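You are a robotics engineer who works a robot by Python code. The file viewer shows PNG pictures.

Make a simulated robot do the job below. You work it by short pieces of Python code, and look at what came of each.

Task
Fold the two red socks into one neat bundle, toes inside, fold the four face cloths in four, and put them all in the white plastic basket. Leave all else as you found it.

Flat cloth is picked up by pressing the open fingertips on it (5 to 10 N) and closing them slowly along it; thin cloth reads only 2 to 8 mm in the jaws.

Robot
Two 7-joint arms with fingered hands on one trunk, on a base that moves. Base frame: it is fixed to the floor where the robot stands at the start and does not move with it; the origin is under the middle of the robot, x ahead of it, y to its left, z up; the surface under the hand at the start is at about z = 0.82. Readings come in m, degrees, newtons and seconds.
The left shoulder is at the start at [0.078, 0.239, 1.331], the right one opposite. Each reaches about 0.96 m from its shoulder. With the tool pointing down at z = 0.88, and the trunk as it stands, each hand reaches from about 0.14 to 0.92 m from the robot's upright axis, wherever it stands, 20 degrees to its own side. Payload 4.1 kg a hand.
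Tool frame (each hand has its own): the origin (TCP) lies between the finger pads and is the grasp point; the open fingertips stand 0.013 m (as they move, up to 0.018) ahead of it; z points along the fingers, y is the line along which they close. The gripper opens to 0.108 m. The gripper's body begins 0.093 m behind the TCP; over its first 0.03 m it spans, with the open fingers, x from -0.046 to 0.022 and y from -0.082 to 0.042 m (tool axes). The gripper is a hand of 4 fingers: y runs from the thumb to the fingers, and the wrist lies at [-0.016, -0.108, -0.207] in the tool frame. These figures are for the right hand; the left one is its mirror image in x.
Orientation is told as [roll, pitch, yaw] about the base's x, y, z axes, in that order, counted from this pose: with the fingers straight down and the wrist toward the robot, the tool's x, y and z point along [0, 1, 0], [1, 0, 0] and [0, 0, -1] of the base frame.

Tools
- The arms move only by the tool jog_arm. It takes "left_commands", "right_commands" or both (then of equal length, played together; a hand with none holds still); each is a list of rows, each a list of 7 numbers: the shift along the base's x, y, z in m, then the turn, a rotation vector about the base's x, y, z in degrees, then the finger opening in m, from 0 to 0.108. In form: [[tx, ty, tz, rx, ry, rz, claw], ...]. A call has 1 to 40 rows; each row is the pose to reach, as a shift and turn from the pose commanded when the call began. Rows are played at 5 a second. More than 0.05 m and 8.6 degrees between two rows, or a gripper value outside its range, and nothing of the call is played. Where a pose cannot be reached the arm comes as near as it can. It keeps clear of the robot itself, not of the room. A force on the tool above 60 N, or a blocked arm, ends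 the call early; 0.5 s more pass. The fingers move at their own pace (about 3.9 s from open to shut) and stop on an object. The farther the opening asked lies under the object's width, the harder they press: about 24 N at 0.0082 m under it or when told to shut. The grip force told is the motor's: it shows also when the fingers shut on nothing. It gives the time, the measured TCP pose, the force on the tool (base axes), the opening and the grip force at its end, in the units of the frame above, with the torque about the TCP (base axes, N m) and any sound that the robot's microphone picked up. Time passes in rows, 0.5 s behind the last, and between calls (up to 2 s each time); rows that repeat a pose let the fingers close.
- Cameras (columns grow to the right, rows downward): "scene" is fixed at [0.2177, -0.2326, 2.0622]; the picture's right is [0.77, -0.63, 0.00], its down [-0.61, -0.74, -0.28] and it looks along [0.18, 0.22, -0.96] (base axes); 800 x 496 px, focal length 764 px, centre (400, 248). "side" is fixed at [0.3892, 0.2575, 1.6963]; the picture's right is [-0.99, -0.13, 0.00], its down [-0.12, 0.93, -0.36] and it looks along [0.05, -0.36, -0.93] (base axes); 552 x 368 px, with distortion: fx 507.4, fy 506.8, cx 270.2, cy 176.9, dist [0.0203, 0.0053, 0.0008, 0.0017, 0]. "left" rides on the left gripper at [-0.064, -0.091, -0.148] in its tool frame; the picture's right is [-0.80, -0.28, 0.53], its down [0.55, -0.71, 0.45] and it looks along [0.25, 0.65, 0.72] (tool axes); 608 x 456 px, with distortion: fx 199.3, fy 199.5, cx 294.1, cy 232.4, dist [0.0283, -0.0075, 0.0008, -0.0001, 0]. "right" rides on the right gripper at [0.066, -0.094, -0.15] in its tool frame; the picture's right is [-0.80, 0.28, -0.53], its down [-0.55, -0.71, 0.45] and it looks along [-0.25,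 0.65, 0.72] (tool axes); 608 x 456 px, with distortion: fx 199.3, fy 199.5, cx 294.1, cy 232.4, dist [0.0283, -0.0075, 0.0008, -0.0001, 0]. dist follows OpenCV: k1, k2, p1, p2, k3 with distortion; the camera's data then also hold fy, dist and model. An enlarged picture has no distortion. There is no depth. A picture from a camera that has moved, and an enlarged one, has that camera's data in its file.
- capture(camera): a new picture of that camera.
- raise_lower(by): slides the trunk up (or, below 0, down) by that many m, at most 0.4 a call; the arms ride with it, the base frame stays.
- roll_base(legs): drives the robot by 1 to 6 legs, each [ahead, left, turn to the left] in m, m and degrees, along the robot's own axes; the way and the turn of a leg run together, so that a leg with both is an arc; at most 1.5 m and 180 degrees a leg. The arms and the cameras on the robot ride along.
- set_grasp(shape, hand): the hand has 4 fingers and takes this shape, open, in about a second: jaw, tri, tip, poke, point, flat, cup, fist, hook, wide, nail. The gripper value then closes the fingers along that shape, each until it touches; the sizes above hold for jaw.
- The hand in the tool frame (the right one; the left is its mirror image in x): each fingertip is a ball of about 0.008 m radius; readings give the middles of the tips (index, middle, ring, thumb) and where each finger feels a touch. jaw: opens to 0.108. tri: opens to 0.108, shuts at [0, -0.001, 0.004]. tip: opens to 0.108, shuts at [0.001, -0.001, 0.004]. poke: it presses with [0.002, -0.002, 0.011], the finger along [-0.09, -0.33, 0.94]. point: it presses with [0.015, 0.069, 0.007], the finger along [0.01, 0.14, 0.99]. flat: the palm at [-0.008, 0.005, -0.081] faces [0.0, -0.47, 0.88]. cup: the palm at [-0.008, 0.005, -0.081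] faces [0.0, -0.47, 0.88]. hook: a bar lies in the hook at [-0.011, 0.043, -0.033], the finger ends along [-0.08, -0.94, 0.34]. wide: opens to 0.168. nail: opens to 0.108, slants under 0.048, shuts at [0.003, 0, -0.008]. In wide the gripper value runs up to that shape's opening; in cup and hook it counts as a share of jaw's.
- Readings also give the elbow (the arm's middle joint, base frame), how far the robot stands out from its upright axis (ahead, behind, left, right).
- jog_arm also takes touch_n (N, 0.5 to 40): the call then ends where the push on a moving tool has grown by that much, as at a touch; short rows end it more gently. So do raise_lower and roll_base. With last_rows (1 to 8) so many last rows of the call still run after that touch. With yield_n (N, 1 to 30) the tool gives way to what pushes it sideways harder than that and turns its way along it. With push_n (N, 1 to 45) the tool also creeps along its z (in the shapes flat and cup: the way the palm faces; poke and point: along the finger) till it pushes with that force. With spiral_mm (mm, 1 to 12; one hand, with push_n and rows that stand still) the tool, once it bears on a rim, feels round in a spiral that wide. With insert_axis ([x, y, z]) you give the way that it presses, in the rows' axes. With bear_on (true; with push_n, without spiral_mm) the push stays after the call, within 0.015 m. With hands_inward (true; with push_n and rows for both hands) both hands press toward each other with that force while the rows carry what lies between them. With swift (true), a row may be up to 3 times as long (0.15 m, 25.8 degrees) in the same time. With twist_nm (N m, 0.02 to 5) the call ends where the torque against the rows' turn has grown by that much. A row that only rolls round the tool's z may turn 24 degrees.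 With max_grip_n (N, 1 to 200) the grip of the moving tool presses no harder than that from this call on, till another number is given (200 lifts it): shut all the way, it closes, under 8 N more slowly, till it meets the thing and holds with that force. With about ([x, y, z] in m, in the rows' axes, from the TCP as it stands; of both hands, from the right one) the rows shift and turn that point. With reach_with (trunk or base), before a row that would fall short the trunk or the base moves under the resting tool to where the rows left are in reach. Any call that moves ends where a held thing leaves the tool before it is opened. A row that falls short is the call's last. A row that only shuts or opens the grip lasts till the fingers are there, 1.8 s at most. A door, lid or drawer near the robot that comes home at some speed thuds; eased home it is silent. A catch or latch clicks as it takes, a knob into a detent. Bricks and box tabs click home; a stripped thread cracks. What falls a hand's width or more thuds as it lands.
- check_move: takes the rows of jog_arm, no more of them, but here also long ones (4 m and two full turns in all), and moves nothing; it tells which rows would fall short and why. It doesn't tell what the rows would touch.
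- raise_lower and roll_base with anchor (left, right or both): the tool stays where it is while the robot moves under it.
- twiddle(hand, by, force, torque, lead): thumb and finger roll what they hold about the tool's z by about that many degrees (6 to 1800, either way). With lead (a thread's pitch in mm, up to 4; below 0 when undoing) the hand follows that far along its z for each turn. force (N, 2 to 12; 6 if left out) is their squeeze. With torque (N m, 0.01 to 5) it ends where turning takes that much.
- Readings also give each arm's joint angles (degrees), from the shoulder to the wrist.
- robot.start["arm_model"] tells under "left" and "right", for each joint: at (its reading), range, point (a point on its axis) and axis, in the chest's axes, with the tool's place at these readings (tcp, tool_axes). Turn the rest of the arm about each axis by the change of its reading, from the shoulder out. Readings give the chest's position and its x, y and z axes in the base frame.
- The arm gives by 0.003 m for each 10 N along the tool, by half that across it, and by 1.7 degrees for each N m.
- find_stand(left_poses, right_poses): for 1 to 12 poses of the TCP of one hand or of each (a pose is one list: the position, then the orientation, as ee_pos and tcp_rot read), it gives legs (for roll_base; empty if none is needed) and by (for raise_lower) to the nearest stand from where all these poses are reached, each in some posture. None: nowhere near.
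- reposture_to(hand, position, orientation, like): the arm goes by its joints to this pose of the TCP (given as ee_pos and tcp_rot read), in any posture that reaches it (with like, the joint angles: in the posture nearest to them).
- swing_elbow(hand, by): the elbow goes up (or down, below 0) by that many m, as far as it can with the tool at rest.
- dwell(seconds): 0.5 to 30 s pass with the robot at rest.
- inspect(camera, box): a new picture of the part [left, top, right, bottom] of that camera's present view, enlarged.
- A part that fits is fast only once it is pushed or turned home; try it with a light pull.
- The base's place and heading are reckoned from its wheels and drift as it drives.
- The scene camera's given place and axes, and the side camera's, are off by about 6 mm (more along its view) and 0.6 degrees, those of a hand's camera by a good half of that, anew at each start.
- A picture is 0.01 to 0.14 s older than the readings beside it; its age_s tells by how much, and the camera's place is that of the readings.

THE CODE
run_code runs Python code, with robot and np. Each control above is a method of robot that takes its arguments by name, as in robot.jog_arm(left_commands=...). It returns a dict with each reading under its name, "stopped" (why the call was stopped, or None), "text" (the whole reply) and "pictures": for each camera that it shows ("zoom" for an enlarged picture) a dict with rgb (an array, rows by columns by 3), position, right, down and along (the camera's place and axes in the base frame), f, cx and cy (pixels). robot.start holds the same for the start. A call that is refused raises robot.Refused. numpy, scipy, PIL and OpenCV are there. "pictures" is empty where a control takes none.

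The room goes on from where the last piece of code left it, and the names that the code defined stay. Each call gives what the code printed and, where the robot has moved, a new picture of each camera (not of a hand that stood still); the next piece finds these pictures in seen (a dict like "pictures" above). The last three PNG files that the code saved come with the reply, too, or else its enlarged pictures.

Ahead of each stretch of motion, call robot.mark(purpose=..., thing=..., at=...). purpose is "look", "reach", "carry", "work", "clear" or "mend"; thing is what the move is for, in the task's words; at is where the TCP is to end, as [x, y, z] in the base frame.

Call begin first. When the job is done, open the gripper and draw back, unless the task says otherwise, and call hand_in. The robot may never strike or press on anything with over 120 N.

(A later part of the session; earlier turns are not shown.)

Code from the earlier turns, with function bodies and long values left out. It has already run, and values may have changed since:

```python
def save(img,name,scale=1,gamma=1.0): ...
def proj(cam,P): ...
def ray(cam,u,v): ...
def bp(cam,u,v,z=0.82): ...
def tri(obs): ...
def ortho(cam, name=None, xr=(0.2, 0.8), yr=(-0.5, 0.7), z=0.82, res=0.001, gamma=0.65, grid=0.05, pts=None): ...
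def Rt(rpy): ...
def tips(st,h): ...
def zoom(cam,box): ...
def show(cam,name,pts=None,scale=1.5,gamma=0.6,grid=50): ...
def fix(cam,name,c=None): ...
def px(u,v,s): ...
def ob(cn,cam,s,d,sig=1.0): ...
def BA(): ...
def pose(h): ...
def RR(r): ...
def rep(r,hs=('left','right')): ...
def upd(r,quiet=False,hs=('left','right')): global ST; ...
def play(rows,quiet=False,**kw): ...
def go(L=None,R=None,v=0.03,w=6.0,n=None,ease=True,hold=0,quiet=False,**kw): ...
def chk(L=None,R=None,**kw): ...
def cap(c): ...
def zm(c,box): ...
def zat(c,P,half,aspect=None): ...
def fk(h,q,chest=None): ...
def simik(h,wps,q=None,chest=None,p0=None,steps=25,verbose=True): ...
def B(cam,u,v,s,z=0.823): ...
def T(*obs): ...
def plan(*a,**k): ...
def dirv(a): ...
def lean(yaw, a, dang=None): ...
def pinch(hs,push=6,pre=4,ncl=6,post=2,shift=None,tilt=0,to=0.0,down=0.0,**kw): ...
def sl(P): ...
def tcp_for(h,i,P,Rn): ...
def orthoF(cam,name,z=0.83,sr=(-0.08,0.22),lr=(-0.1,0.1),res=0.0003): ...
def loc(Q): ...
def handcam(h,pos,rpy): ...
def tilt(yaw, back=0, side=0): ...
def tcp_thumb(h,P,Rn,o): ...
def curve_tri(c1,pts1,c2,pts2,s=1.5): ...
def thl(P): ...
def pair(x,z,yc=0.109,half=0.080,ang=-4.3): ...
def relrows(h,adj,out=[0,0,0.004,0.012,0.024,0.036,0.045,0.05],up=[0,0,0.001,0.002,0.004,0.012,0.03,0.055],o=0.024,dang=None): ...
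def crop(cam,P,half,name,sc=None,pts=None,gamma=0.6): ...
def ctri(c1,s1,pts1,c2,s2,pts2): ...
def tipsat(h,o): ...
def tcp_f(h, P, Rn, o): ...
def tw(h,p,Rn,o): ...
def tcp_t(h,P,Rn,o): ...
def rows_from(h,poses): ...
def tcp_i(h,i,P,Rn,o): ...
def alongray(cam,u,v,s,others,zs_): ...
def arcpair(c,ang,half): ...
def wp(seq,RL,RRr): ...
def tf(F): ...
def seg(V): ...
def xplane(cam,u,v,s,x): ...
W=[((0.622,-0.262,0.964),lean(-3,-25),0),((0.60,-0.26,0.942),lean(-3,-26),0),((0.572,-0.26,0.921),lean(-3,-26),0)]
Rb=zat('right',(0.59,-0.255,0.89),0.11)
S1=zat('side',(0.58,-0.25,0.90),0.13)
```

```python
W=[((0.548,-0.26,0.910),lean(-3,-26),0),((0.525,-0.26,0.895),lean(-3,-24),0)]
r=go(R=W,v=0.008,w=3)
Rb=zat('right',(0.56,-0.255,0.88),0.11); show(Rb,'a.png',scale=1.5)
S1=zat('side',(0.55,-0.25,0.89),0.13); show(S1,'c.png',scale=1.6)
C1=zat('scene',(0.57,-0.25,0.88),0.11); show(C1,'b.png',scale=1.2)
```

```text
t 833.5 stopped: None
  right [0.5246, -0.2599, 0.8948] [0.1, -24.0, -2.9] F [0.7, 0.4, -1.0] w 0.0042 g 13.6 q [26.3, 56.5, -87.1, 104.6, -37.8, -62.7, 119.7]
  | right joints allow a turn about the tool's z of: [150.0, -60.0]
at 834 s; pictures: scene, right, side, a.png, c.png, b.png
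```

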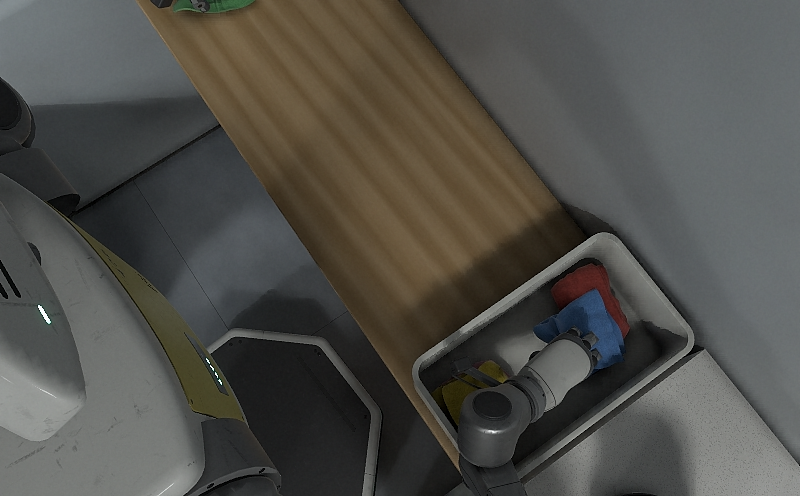

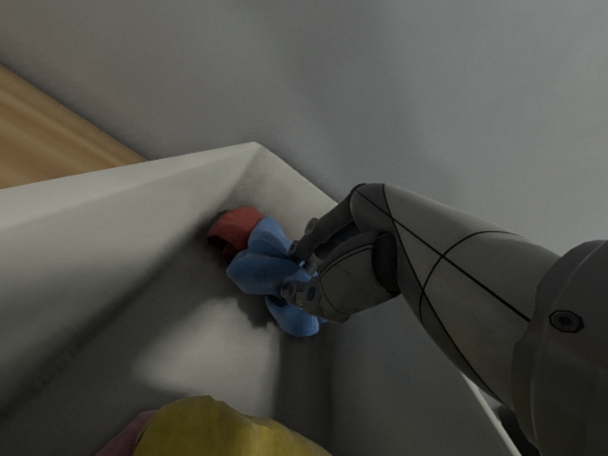

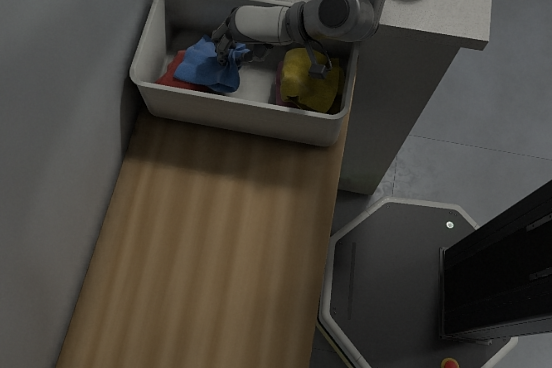

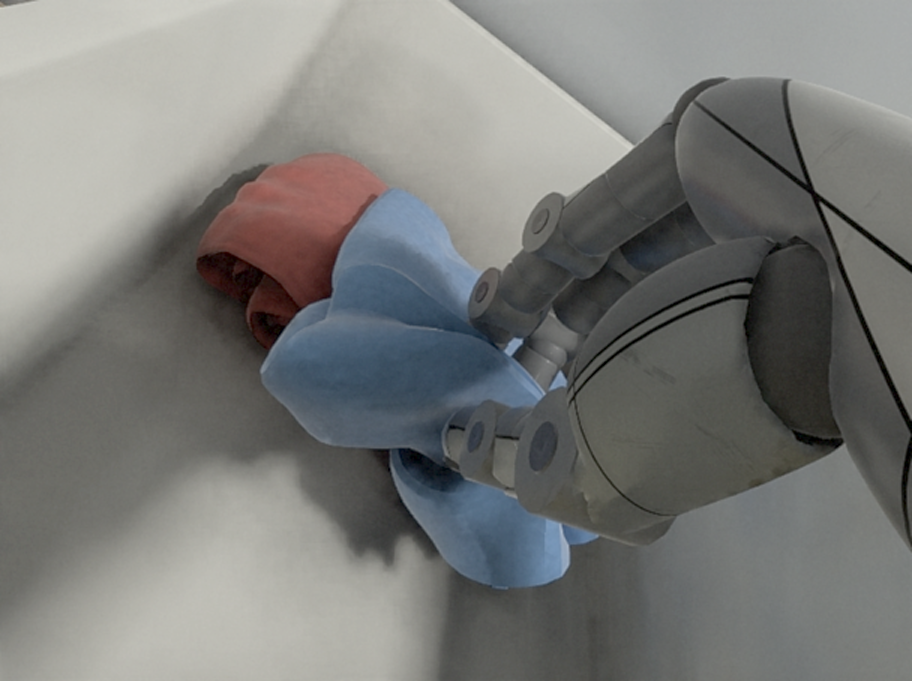

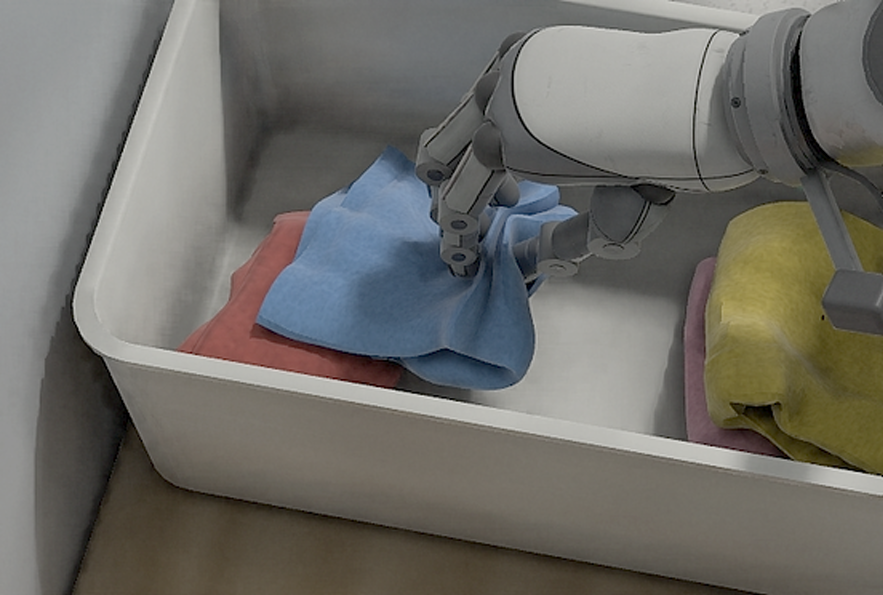

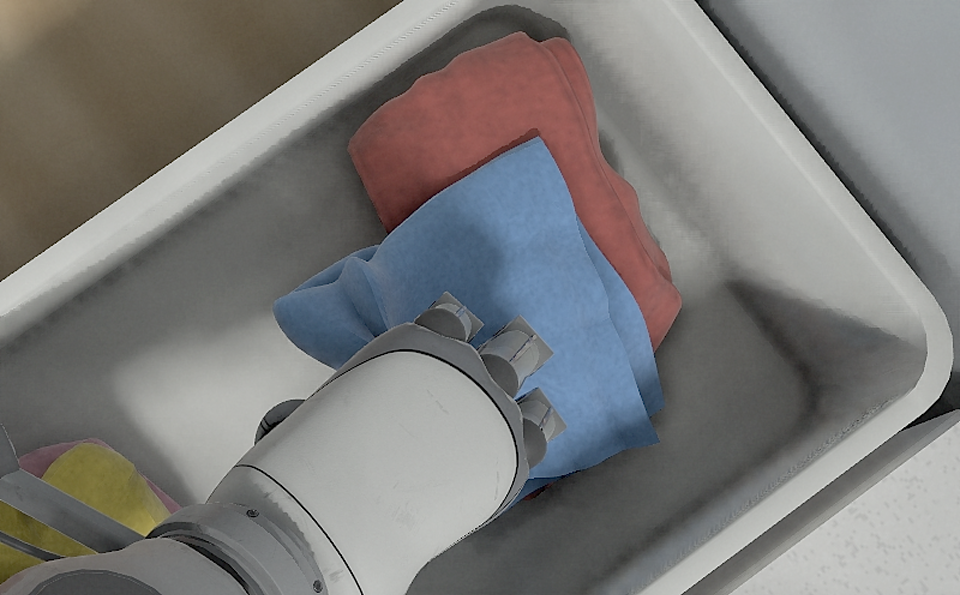

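```python
W=[((0.503,-0.256,0.882),lean(-2,-17),0),((0.483,-0.254,0.868),lean(-1,-8),0)]
r=go(R=W,v=0.008,w=3)
Rb=zat('right',(0.52,-0.255,0.86),0.10); show(Rb,'a.png',scale=1.5)
S1=zat('side',(0.52,-0.25,0.87),0.12); show(S1,'c.png',scale=1.6)
C1=zat('scene',(0.53,-0.25,0.87),0.11); show(C1,'b.png',scale=1.2)
```

```text
t 836.1 stopped: None
  right [0.4831, -0.2541, 0.8682] [0.0, -8.0, -1.0] F [-0.2, -0.2, 0.8] w 0.0035 g 13.8 q [29.3, 58.3, -90.6, 110.1, -20.1, -58.9, 110.8]
  | right joints allow a turn about the tool's z of: [100.0, -340.0]
at 836 s; pictures: scene, right, side, a.png, c.png, b.png
```

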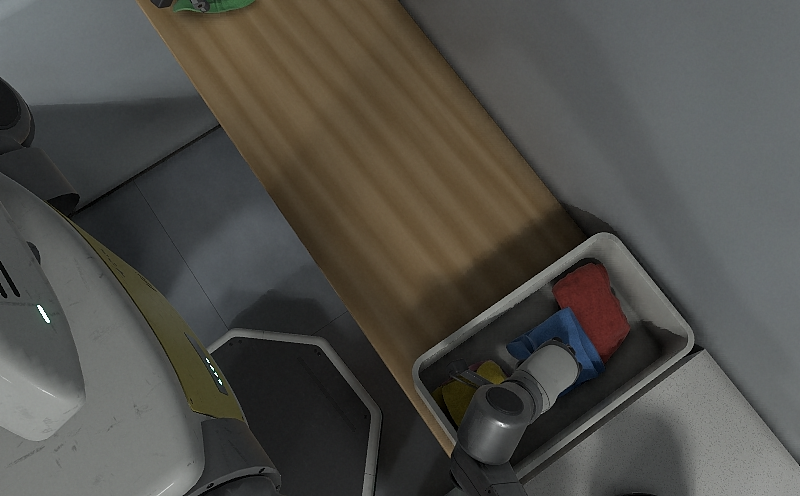

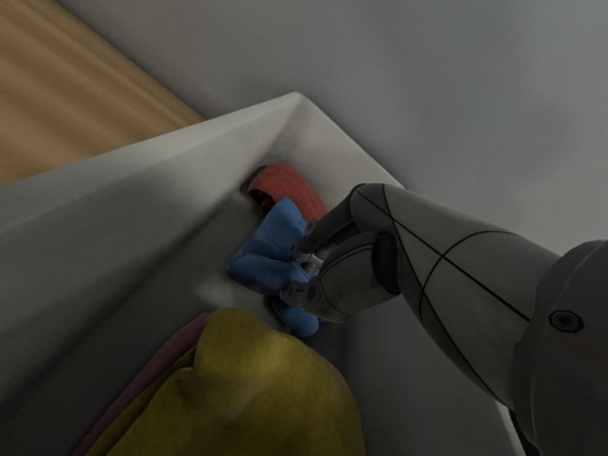

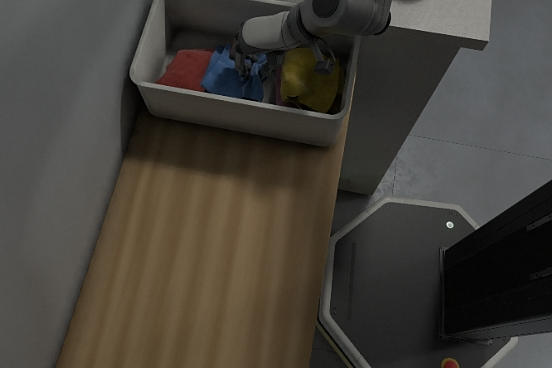

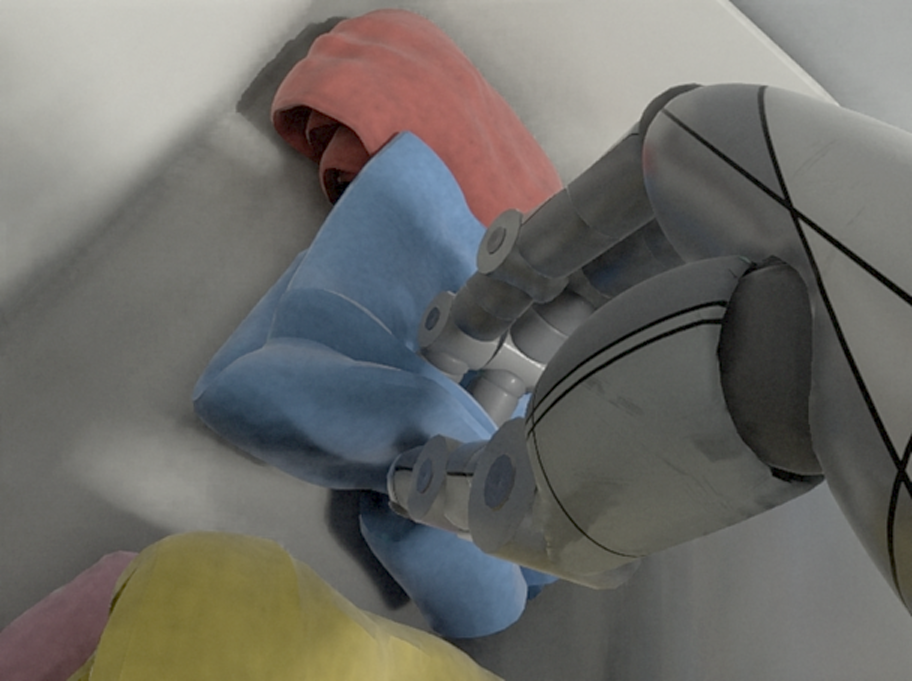

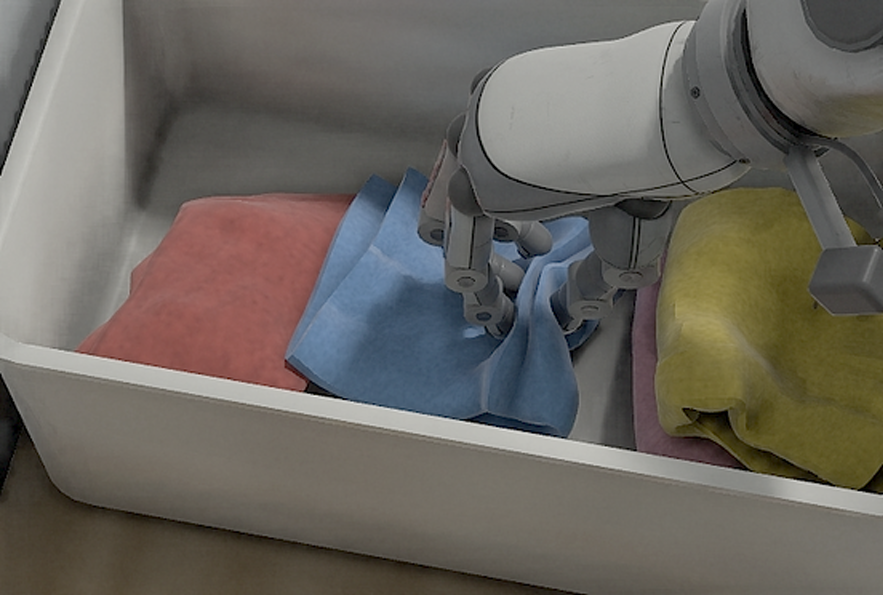

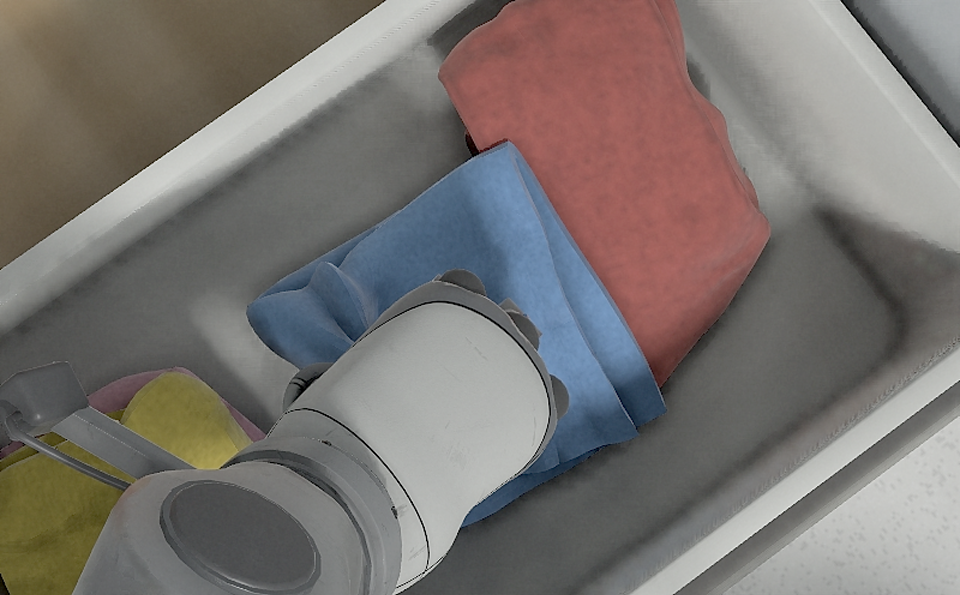

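```python
pts={'up corner':((405,132),(510,140)),'fin base':((283,294),(336,267)),'fin valley':((268,341),(309,287)),'bulge':((195,405),(248,308))}
Ps={}
for k,(a,b) in pts.items():
    Ps[k]=T((Rb,a[0],a[1],1.5),(C1,b[0],b[1],1.2)); print(k,Ps[k])
for z in (0.826,0.835):
    print(z,'lower edge',np.round(B(Rb,305,252,1.5,z),3),np.round(B(C1,365,232,1.2,z),3),'right',np.round(B(C1,600,450,1.2,z),3),np.round(B(C1,470,525,1.2,z),3))
print('up right 1',T((S1,410,168,1.6),(C1,638,437,1.2)),'2',T((S1,373,175,1.6),(C1,667,413,1.2)))
Rz=zat('right',(0.53,-0.21,0.85),0.05); show(Rz,'a.png',scale=1.5,gamma=0.4)
Cz=zat('scene',(0.54,-0.31,0.85),0.05); show(Cz,'b.png',scale=1.2,gamma=0.4)
Cz2=zat('scene',(0.53,-0.21,0.85),0.055); show(Cz2,'c.png',scale=1.2,gamma=0.4)
```

```text
up corner (array([ 0.5786, -0.213 ,  0.87  ]), np.float64(0.6))
fin base (array([ 0.4987, -0.2055,  0.8614]), np.float64(4.1))
fin valley (array([ 0.4859, -0.2063,  0.8592]), np.float64(0.9))
bulge (array([ 0.4633, -0.1984,  0.857 ]), np.float64(0.2))
0.826 lower edge [ 0.551 -0.209  0.826] [ 0.524 -0.204  0.826] right [ 0.538 -0.322  0.826] [ 0.481 -0.312  0.826]
0.835 lower edge [ 0.542 -0.207  0.835] [ 0.522 -0.204  0.835] right [ 0.536 -0.321  0.835] [ 0.479 -0.311  0.835]
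up right 1 (array([ 0.5468, -0.3256,  0.8477]), np.float64(0.2)) 2 (array([ 0.564 , -0.3267,  0.838 ]), np.float64(0.1))
at 836 s; pictures: a.png, b.png, c.png
```

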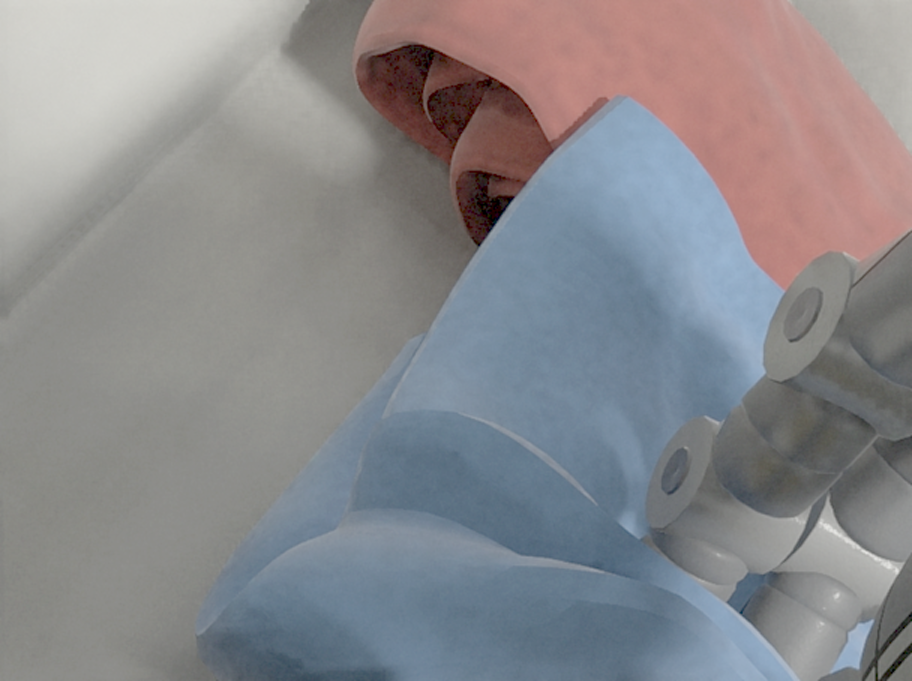

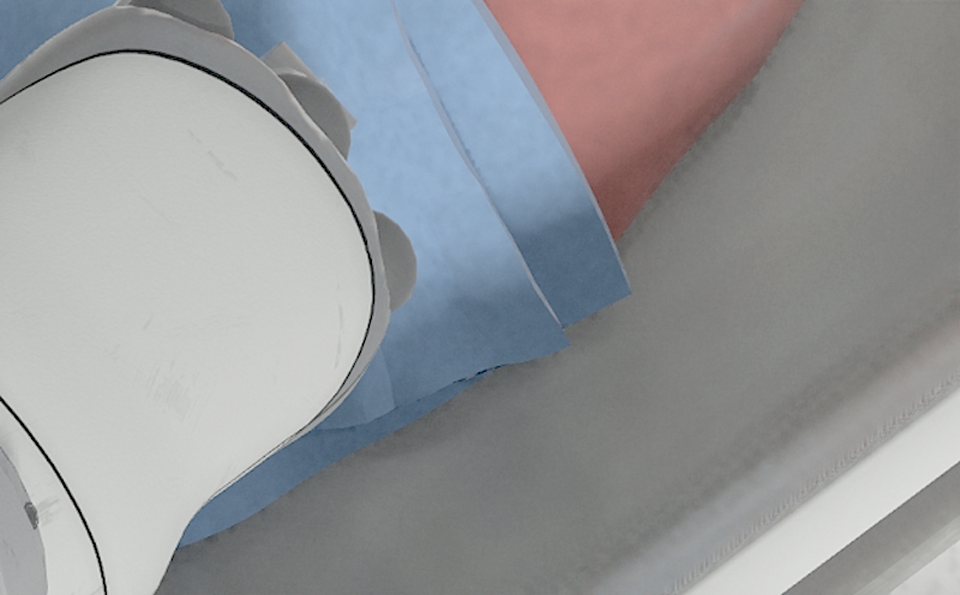

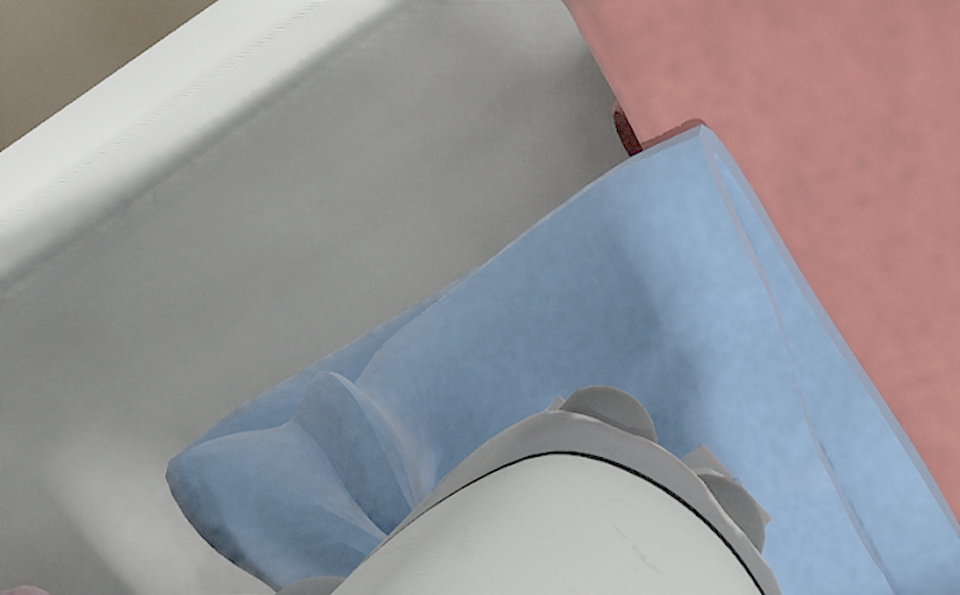

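```python
W=[((0.476,-0.251,0.859),lean(0,-3),0),((0.472,-0.249,0.851),lean(0,1),0)]
r=go(R=W,v=0.005,w=2)
Rb=zat('right',(0.51,-0.24,0.85),0.09); show(Rb,'a.png',scale=1.5,gamma=0.45)
S1=zat('side',(0.51,-0.25,0.87),0.11); show(S1,'c.png',scale=1.6)
C1=zat('scene',(0.52,-0.25,0.86),0.10); show(C1,'b.png',scale=1.2)
```

```text
t 838.0 stopped: None
  right [0.474, -0.2488, 0.8551] [-0.6, 0.9, -0.3] F [1.9, -1.6, 8.8] w 0.0035 g 14.2 q [33.1, 57.7, -92.5, 110.9, -7.4, -57.5, 104.7]
  | right joints allow a turn about the tool's z of: [100.0, -340.0]
at 838 s; pictures: scene, right, side, a.png, c.png, b.png
```

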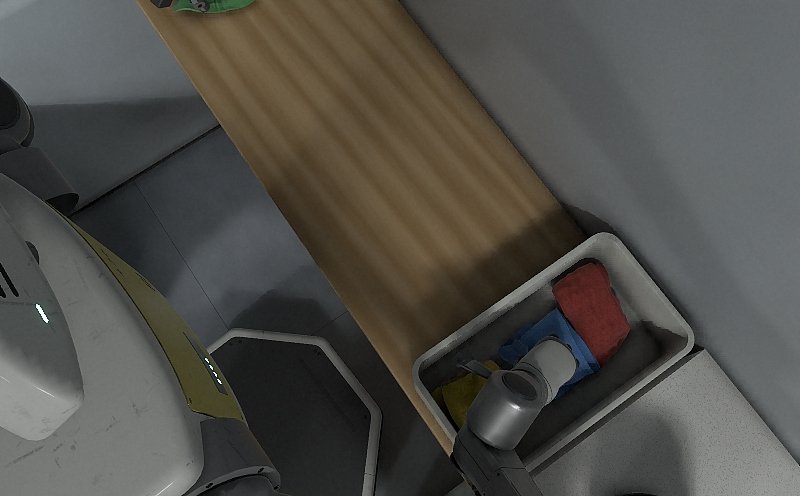

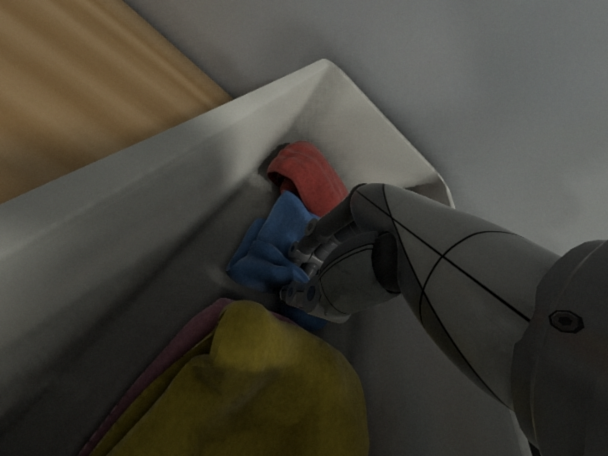

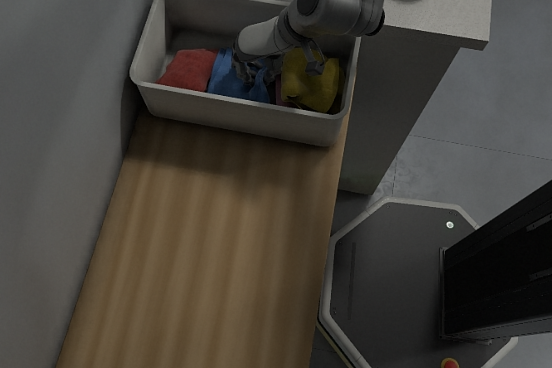

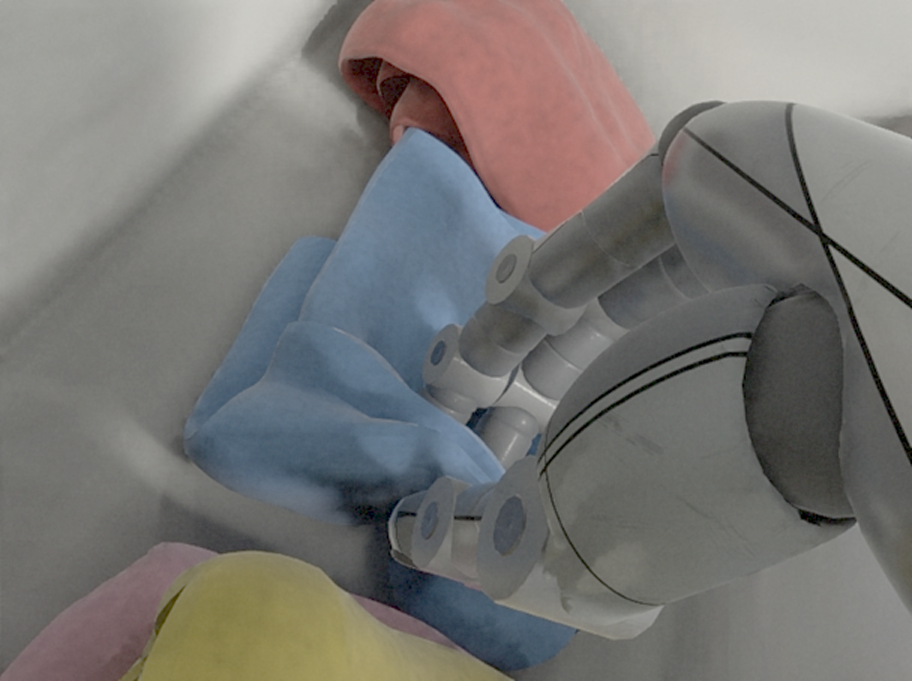

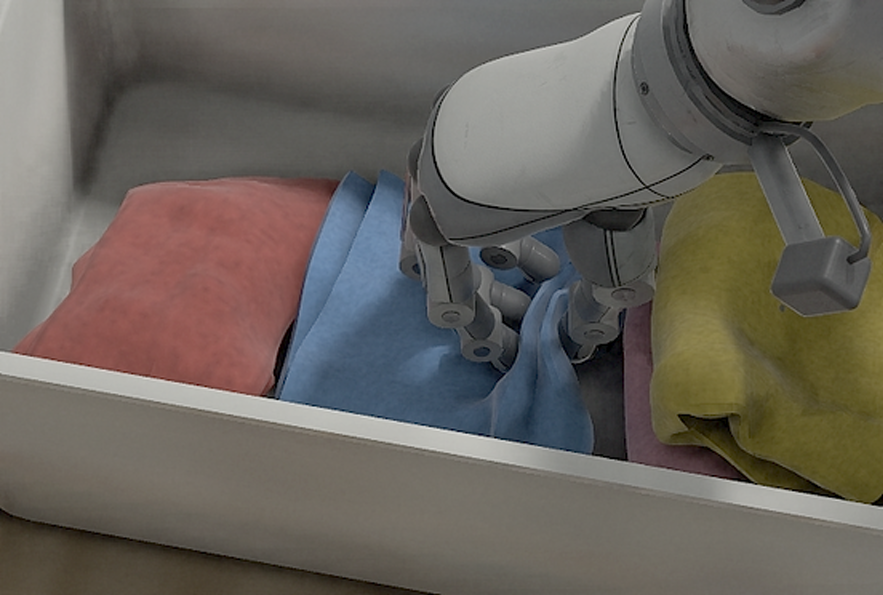

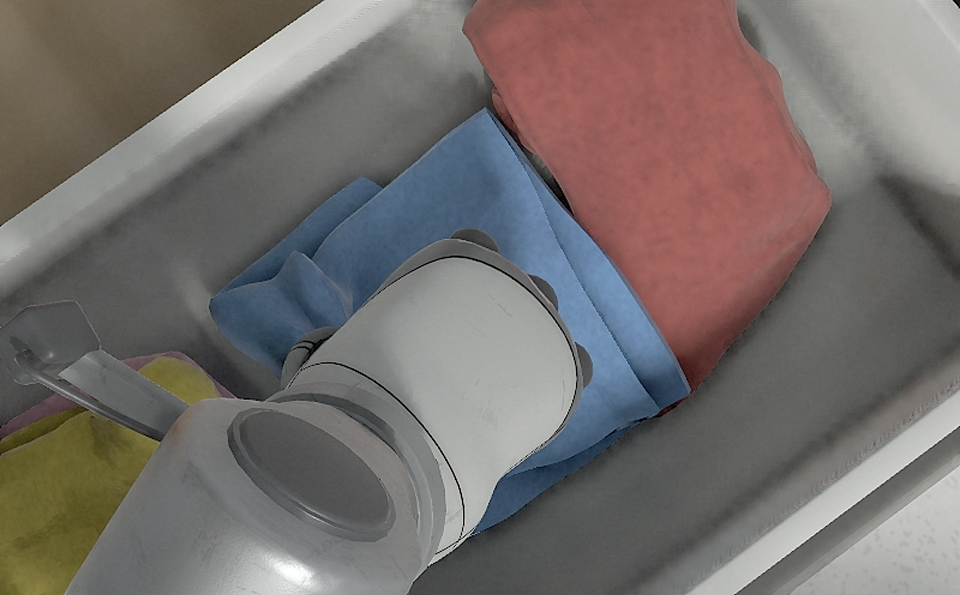

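```python
robot.mark(purpose='clear',thing='blue face cloth',at=[0.452,-0.245,0.877])
poses=[((0.473,-0.249,0.858),lean(0,3),0.008),((0.470,-0.249,0.861),lean(0,6),0.014),((0.467,-0.248,0.863),lean(0,9),0.020),((0.465,-0.247,0.865),lean(0,11),0.024),((0.461,-0.246,0.868),lean(1,13),0.024),((0.457,-0.245,0.872),lean(2,15),0.024),((0.452,-0.244,0.877),lean(3,17),0.024),((0.452,-0.244,0.877),lean(3,17),0.024)]
r=play({'right':rows_from('right',poses)},max_grip_n=200) if False else None
rows=rows_from('right',poses); print(type(rows), np.round(rows,3))
print(plan(R=[poses[0]]).keys() if hasattr(plan(R=[poses[0]]),'keys') else type(plan(R=[poses[0]])))
```

```text
<class 'numpy.ndarray'> [[-0.001 -0.     0.003  0.605  2.098  0.28   0.008]
 [-0.004 -0.     0.006  0.612  5.098  0.264  0.014]
 [-0.007  0.001  0.008  0.619  8.098  0.248  0.02 ]
 [-0.009  0.002  0.01   0.624 10.098  0.237  0.024]
 [-0.013  0.003  0.013  0.523 12.104  1.222  0.024]
 [-0.017  0.004  0.017  0.387 14.108  2.205  0.024]
 [-0.022  0.005  0.022  0.215 16.111  3.185  0.024]
 [-0.022  0.005  0.022  0.215 16.111  3.185  0.024]]
dict_keys(['right'])
at 838 s; pictures: none, as the robot has not moved
```

```python
rows[:,0]+=0.002; rows[:,2]+=0.003
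r=play({'right':rows},max_grip_n=200)
Rb=zat('right',(0.50,-0.24,0.85),0.09); show(Rb,'a.png',scale=1.5,gamma=0.45)
S1=zat('side',(0.50,-0.25,0.87),0.11); show(S1,'c.png',scale=1.6)
C1=zat('scene',(0.51,-0.25,0.86),0.10); show(C1,'b.png',scale=1.2)
```

```text
t 840.1 stopped: None
  right [0.4523, -0.2447, 0.8763] [0.5, 17.3, 2.9] F [0.6, -0.5, 0.0] w 0.0192 g 3.7 q [44.5, 60.6, -97.7, 117.2, 19.2, -55.1, 93.5]
  | right joints allow a turn about the tool's z of: [100.0, -360.0]
at 840 s; pictures: scene, right, side, a.png, c.png, b.png
```

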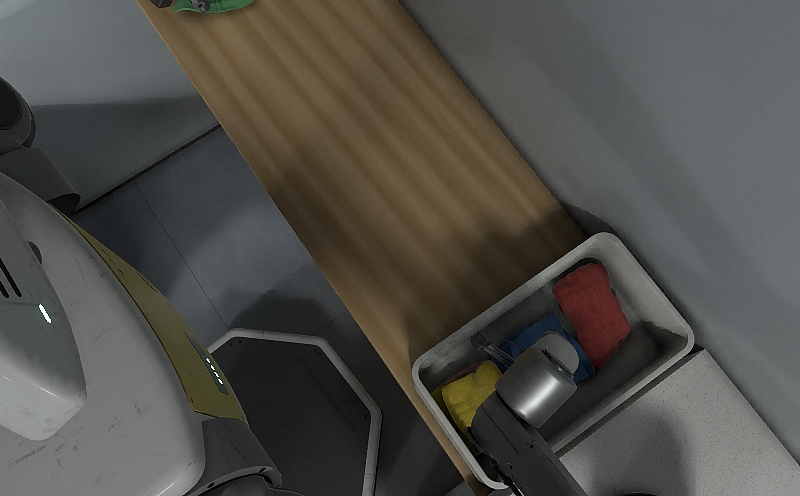

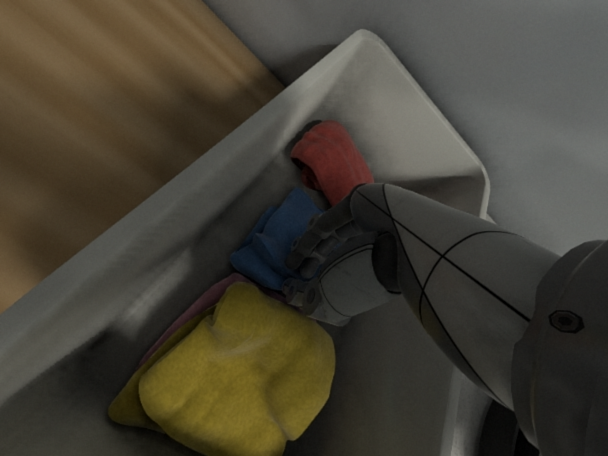

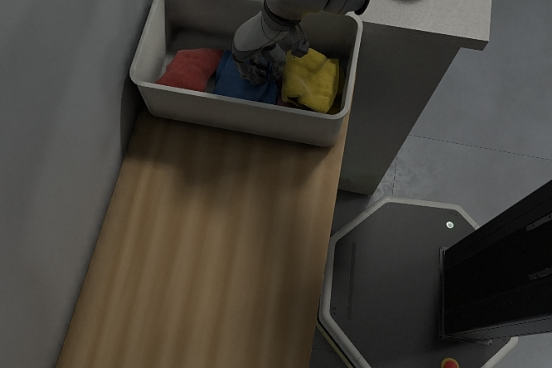

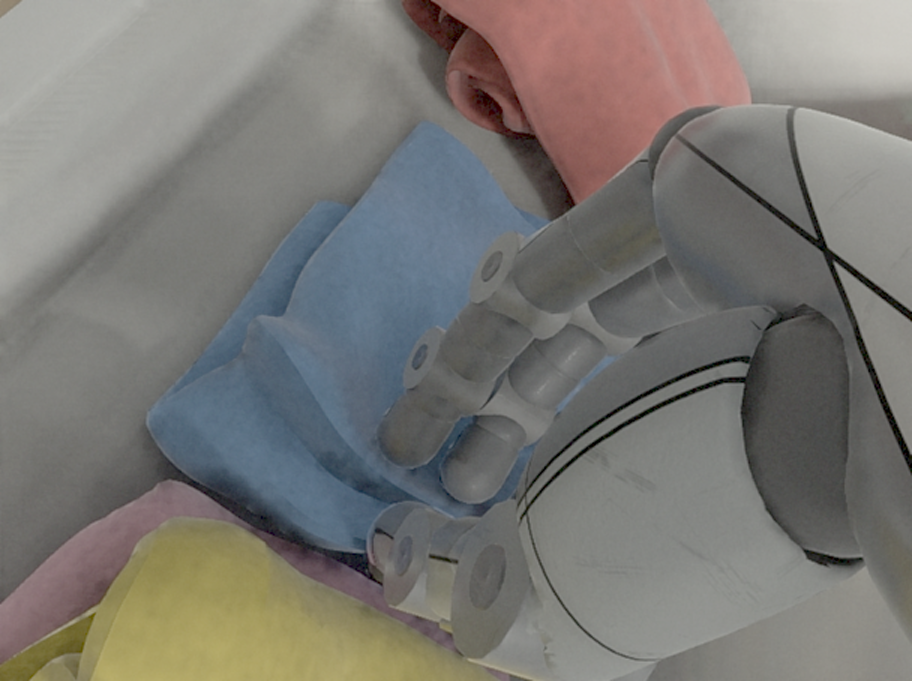

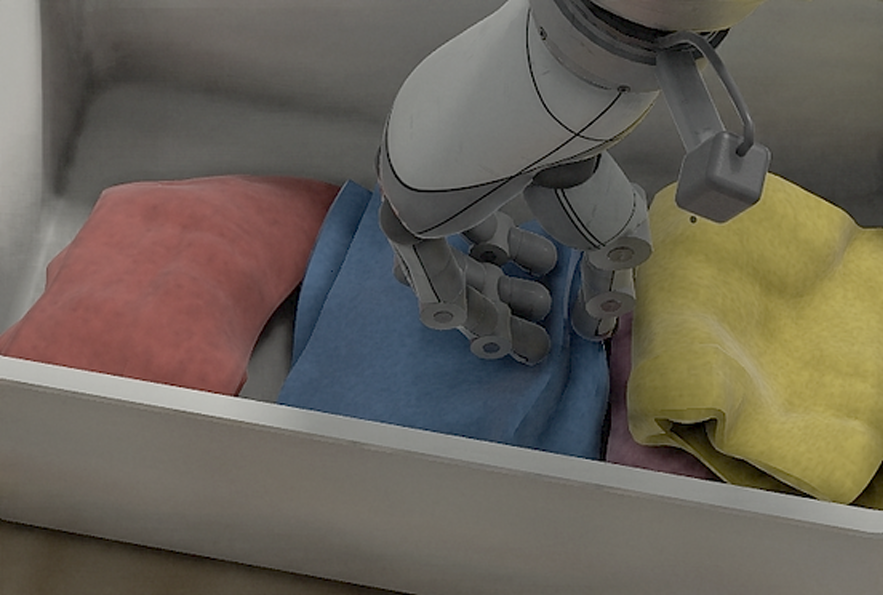

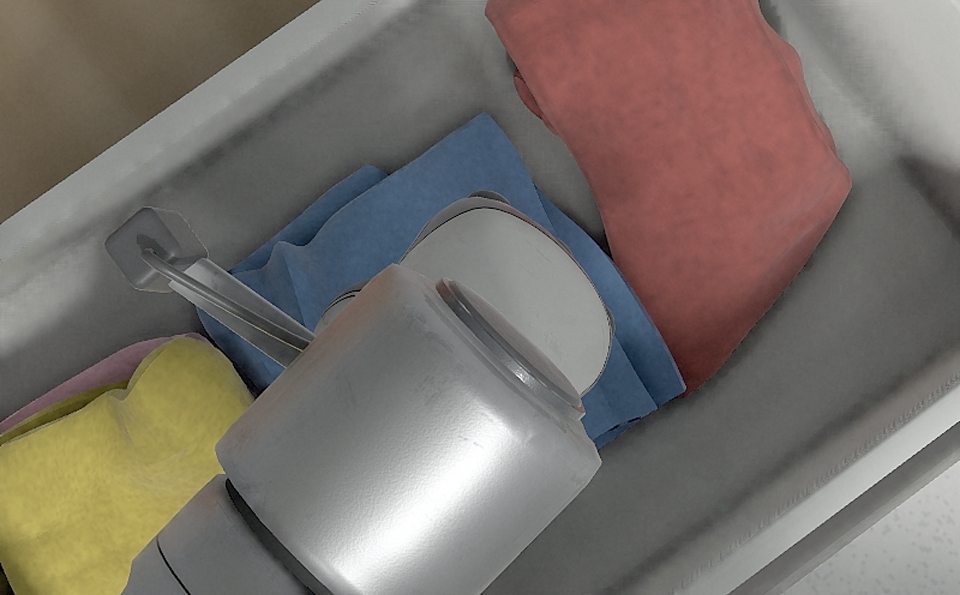

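```python
robot.mark(purpose='clear',thing='blue face cloth',at=[0.46,-0.235,0.99])
W=[((0.453,-0.244,0.897),lean(3,16),0.024),((0.456,-0.242,0.94),lean(2,10),0.024),((0.46,-0.235,0.99),lean(0,3),0.028)]
r=go(R=W,v=0.016,w=4)
Rb=zat('right',(0.50,-0.25,0.85),0.10); show(Rb,'a.png',scale=1.5,gamma=0.45)
S1=zat('side',(0.49,-0.25,0.87),0.12); show(S1,'c.png',scale=1.6)
C1=zat('scene',(0.50,-0.25,0.86),0.11); show(C1,'b.png',scale=1.2)
```

```text
t 842.7 stopped: None
  right [0.4602, -0.2346, 0.9897] [0.0, 3.0, 0.0] F [-1.8, -1.0, -0.3] w 0.028 g 0.2 q [44.8, 67.6, -94.0, 134.2, 5.9, -69.3, 101.8]
  | right joints allow a turn about the tool's z of: [80.0, -350.0]
at 843 s; pictures: scene, right, side, a.png, c.png, b.png
```

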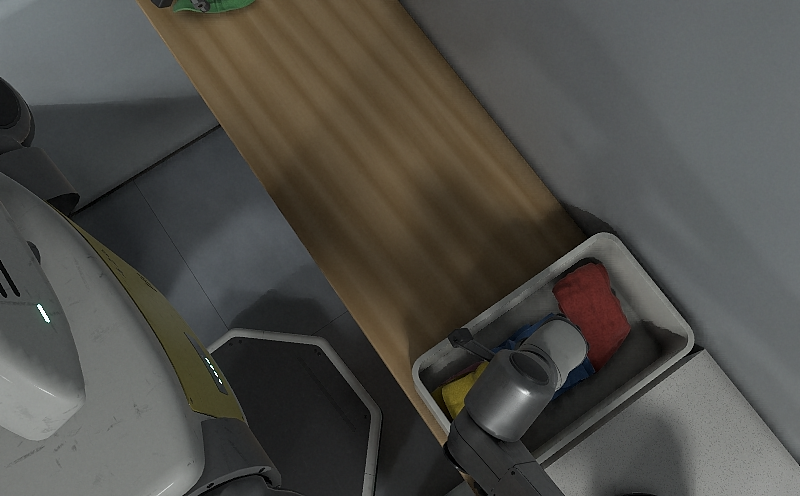

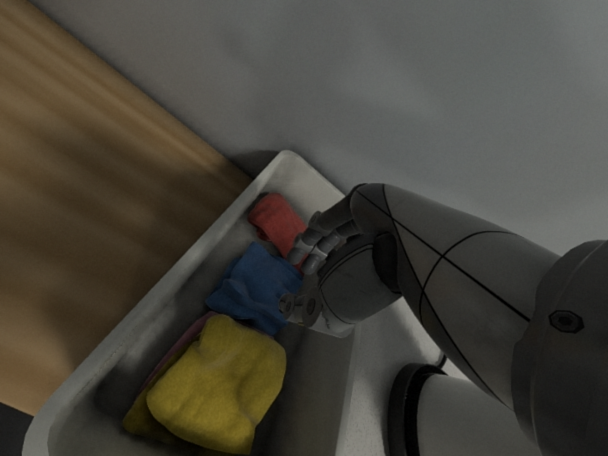

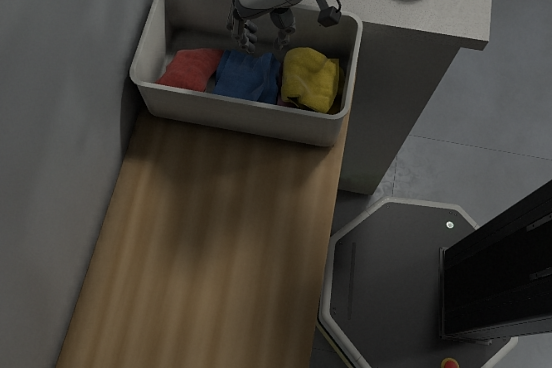

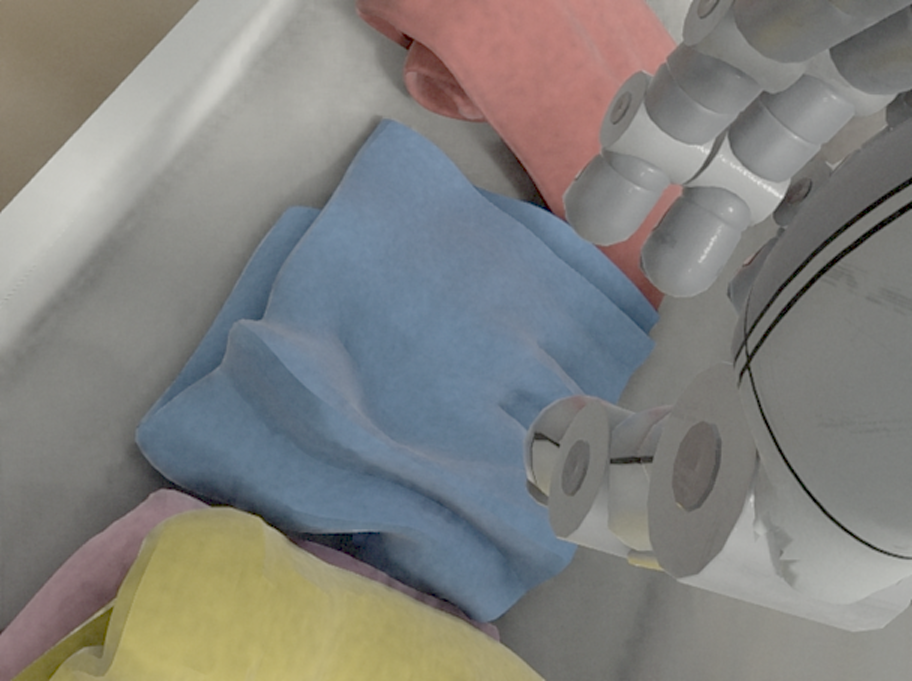

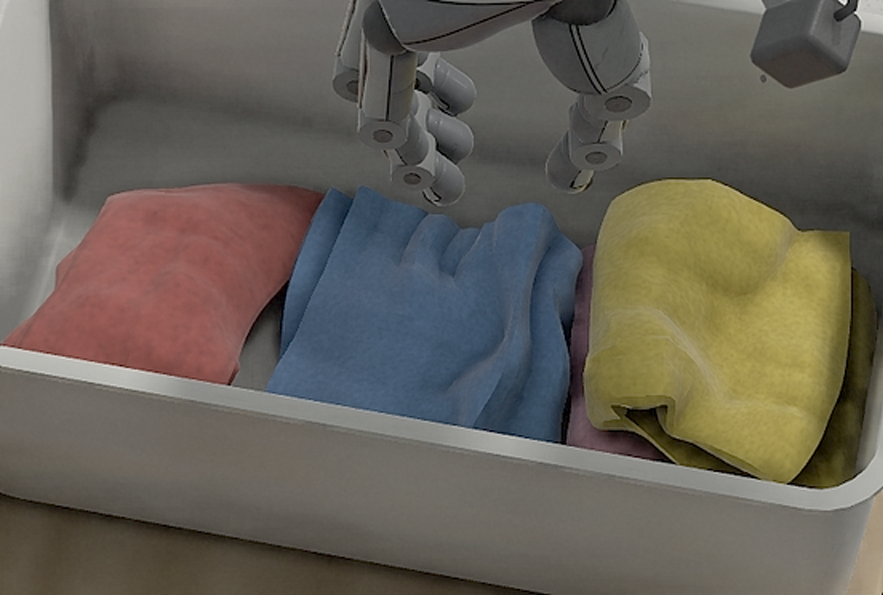

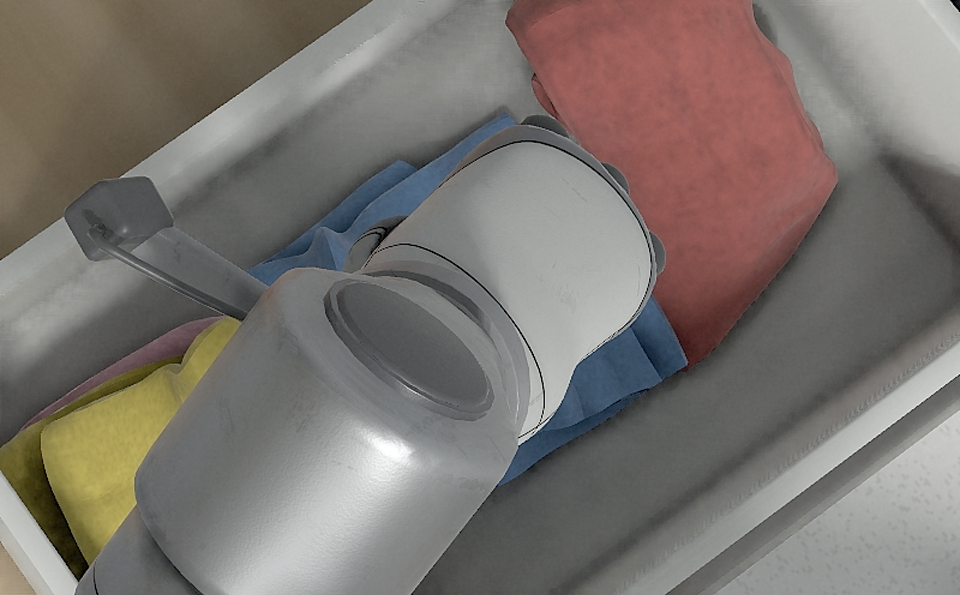

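```python
for nm,(u,v),z in [('low left',(290,208),0.83),('up left',(385,119),0.838),('near left',(137,435),0.845),('near right',(490,620),0.845),('r1',(653,342),0.845),('r2',(658,320),0.84)]:
    print(nm,np.round(B(Rb,u,v,1.5,z),3))
print('low right',np.round(B(C1,645,390,1.2,0.83),3))
G1=zat('left',(0.44,0.63,0.85),0.09); show(G1,'a.png',scale=1.5,gamma=0.5)
G2=zat('scene',(0.44,0.58,0.85),0.07); show(G2,'b.png',scale=1.2,gamma=0.5)
print(G1['position'])
```

```text
low left [ 0.519 -0.191  0.83 ]
up left [ 0.558 -0.202  0.838]
near left [ 0.441 -0.187  0.845]
near right [ 0.44  -0.293  0.845]
r1 [ 0.537 -0.314  0.845]
r2 [ 0.548 -0.316  0.84 ]
low right [ 0.532 -0.315  0.83 ]
[0.3545 0.4332 1.1541]
at 843 s; pictures: a.png, b.png
```

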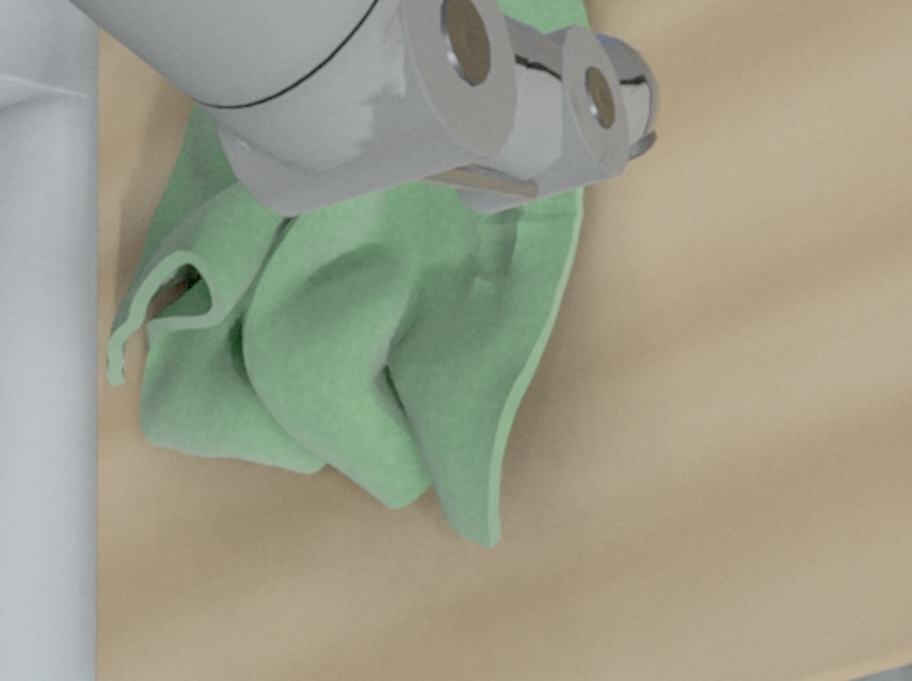

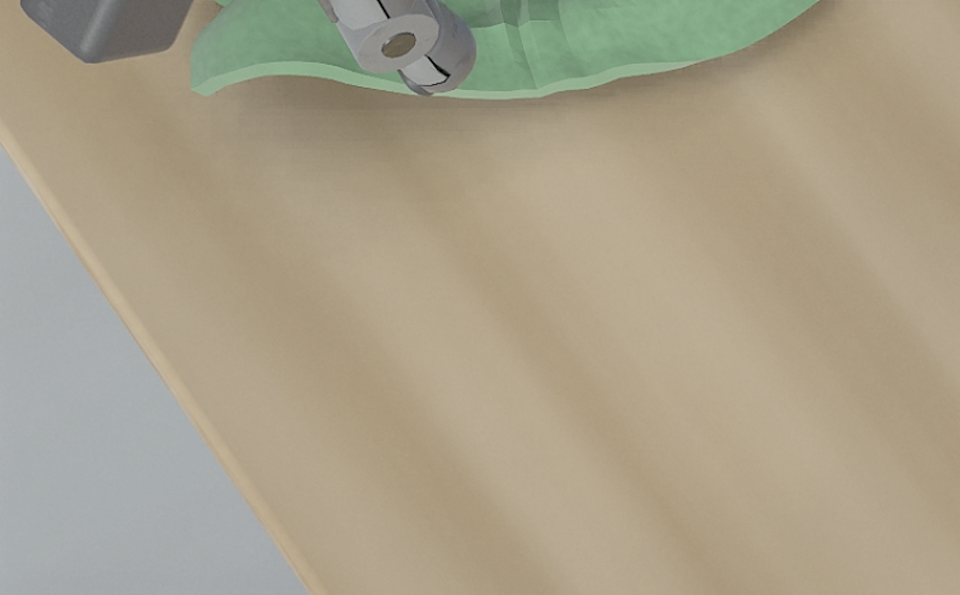

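```python
robot.mark(purpose='reach',thing='green face cloth',at=[0.54,0.155,1.03])
W=[((0.47,-0.18,1.03),tilt(2,2,-8),0.028),((0.51,0.0,1.04),tilt(10,0,-38),0.028),((0.54,0.155,1.03),tilt(20,0,-66),0.028)]
chk(R=W)
simik('right',[(w[0],w[1]) for w in W])
```

```text
16 rows
every row is in reach
right fingertips at the last pose, as now bent (base frame): [[0.558, 0.169, 1.035], [0.56, 0.162, 1.019], [0.564, 0.152, 1.004], [0.518, 0.15, 1.027]]
right [ 0.47 -0.18  1.03] err 0.000 q [ 48.  66. -91. 137.  10. -67. 104.] elbow [ 0.29  -0.546  1.324] wrist [ 0.371 -0.228  1.236]
right [0.51 0.   1.04] err 0.000 q [ 43.  49. -81. 121.   7. -41. 111.] elbow [ 0.322 -0.475  1.239] wrist [ 0.428 -0.157  1.193]
right [0.54  0.155 1.03 ] err 0.000 q [ 41.  27. -77.  92.  14.  -6. 109.] elbow [ 0.342 -0.356  1.164] wrist [ 0.505 -0.066  1.099]
at 843 s; pictures: scene, side
```

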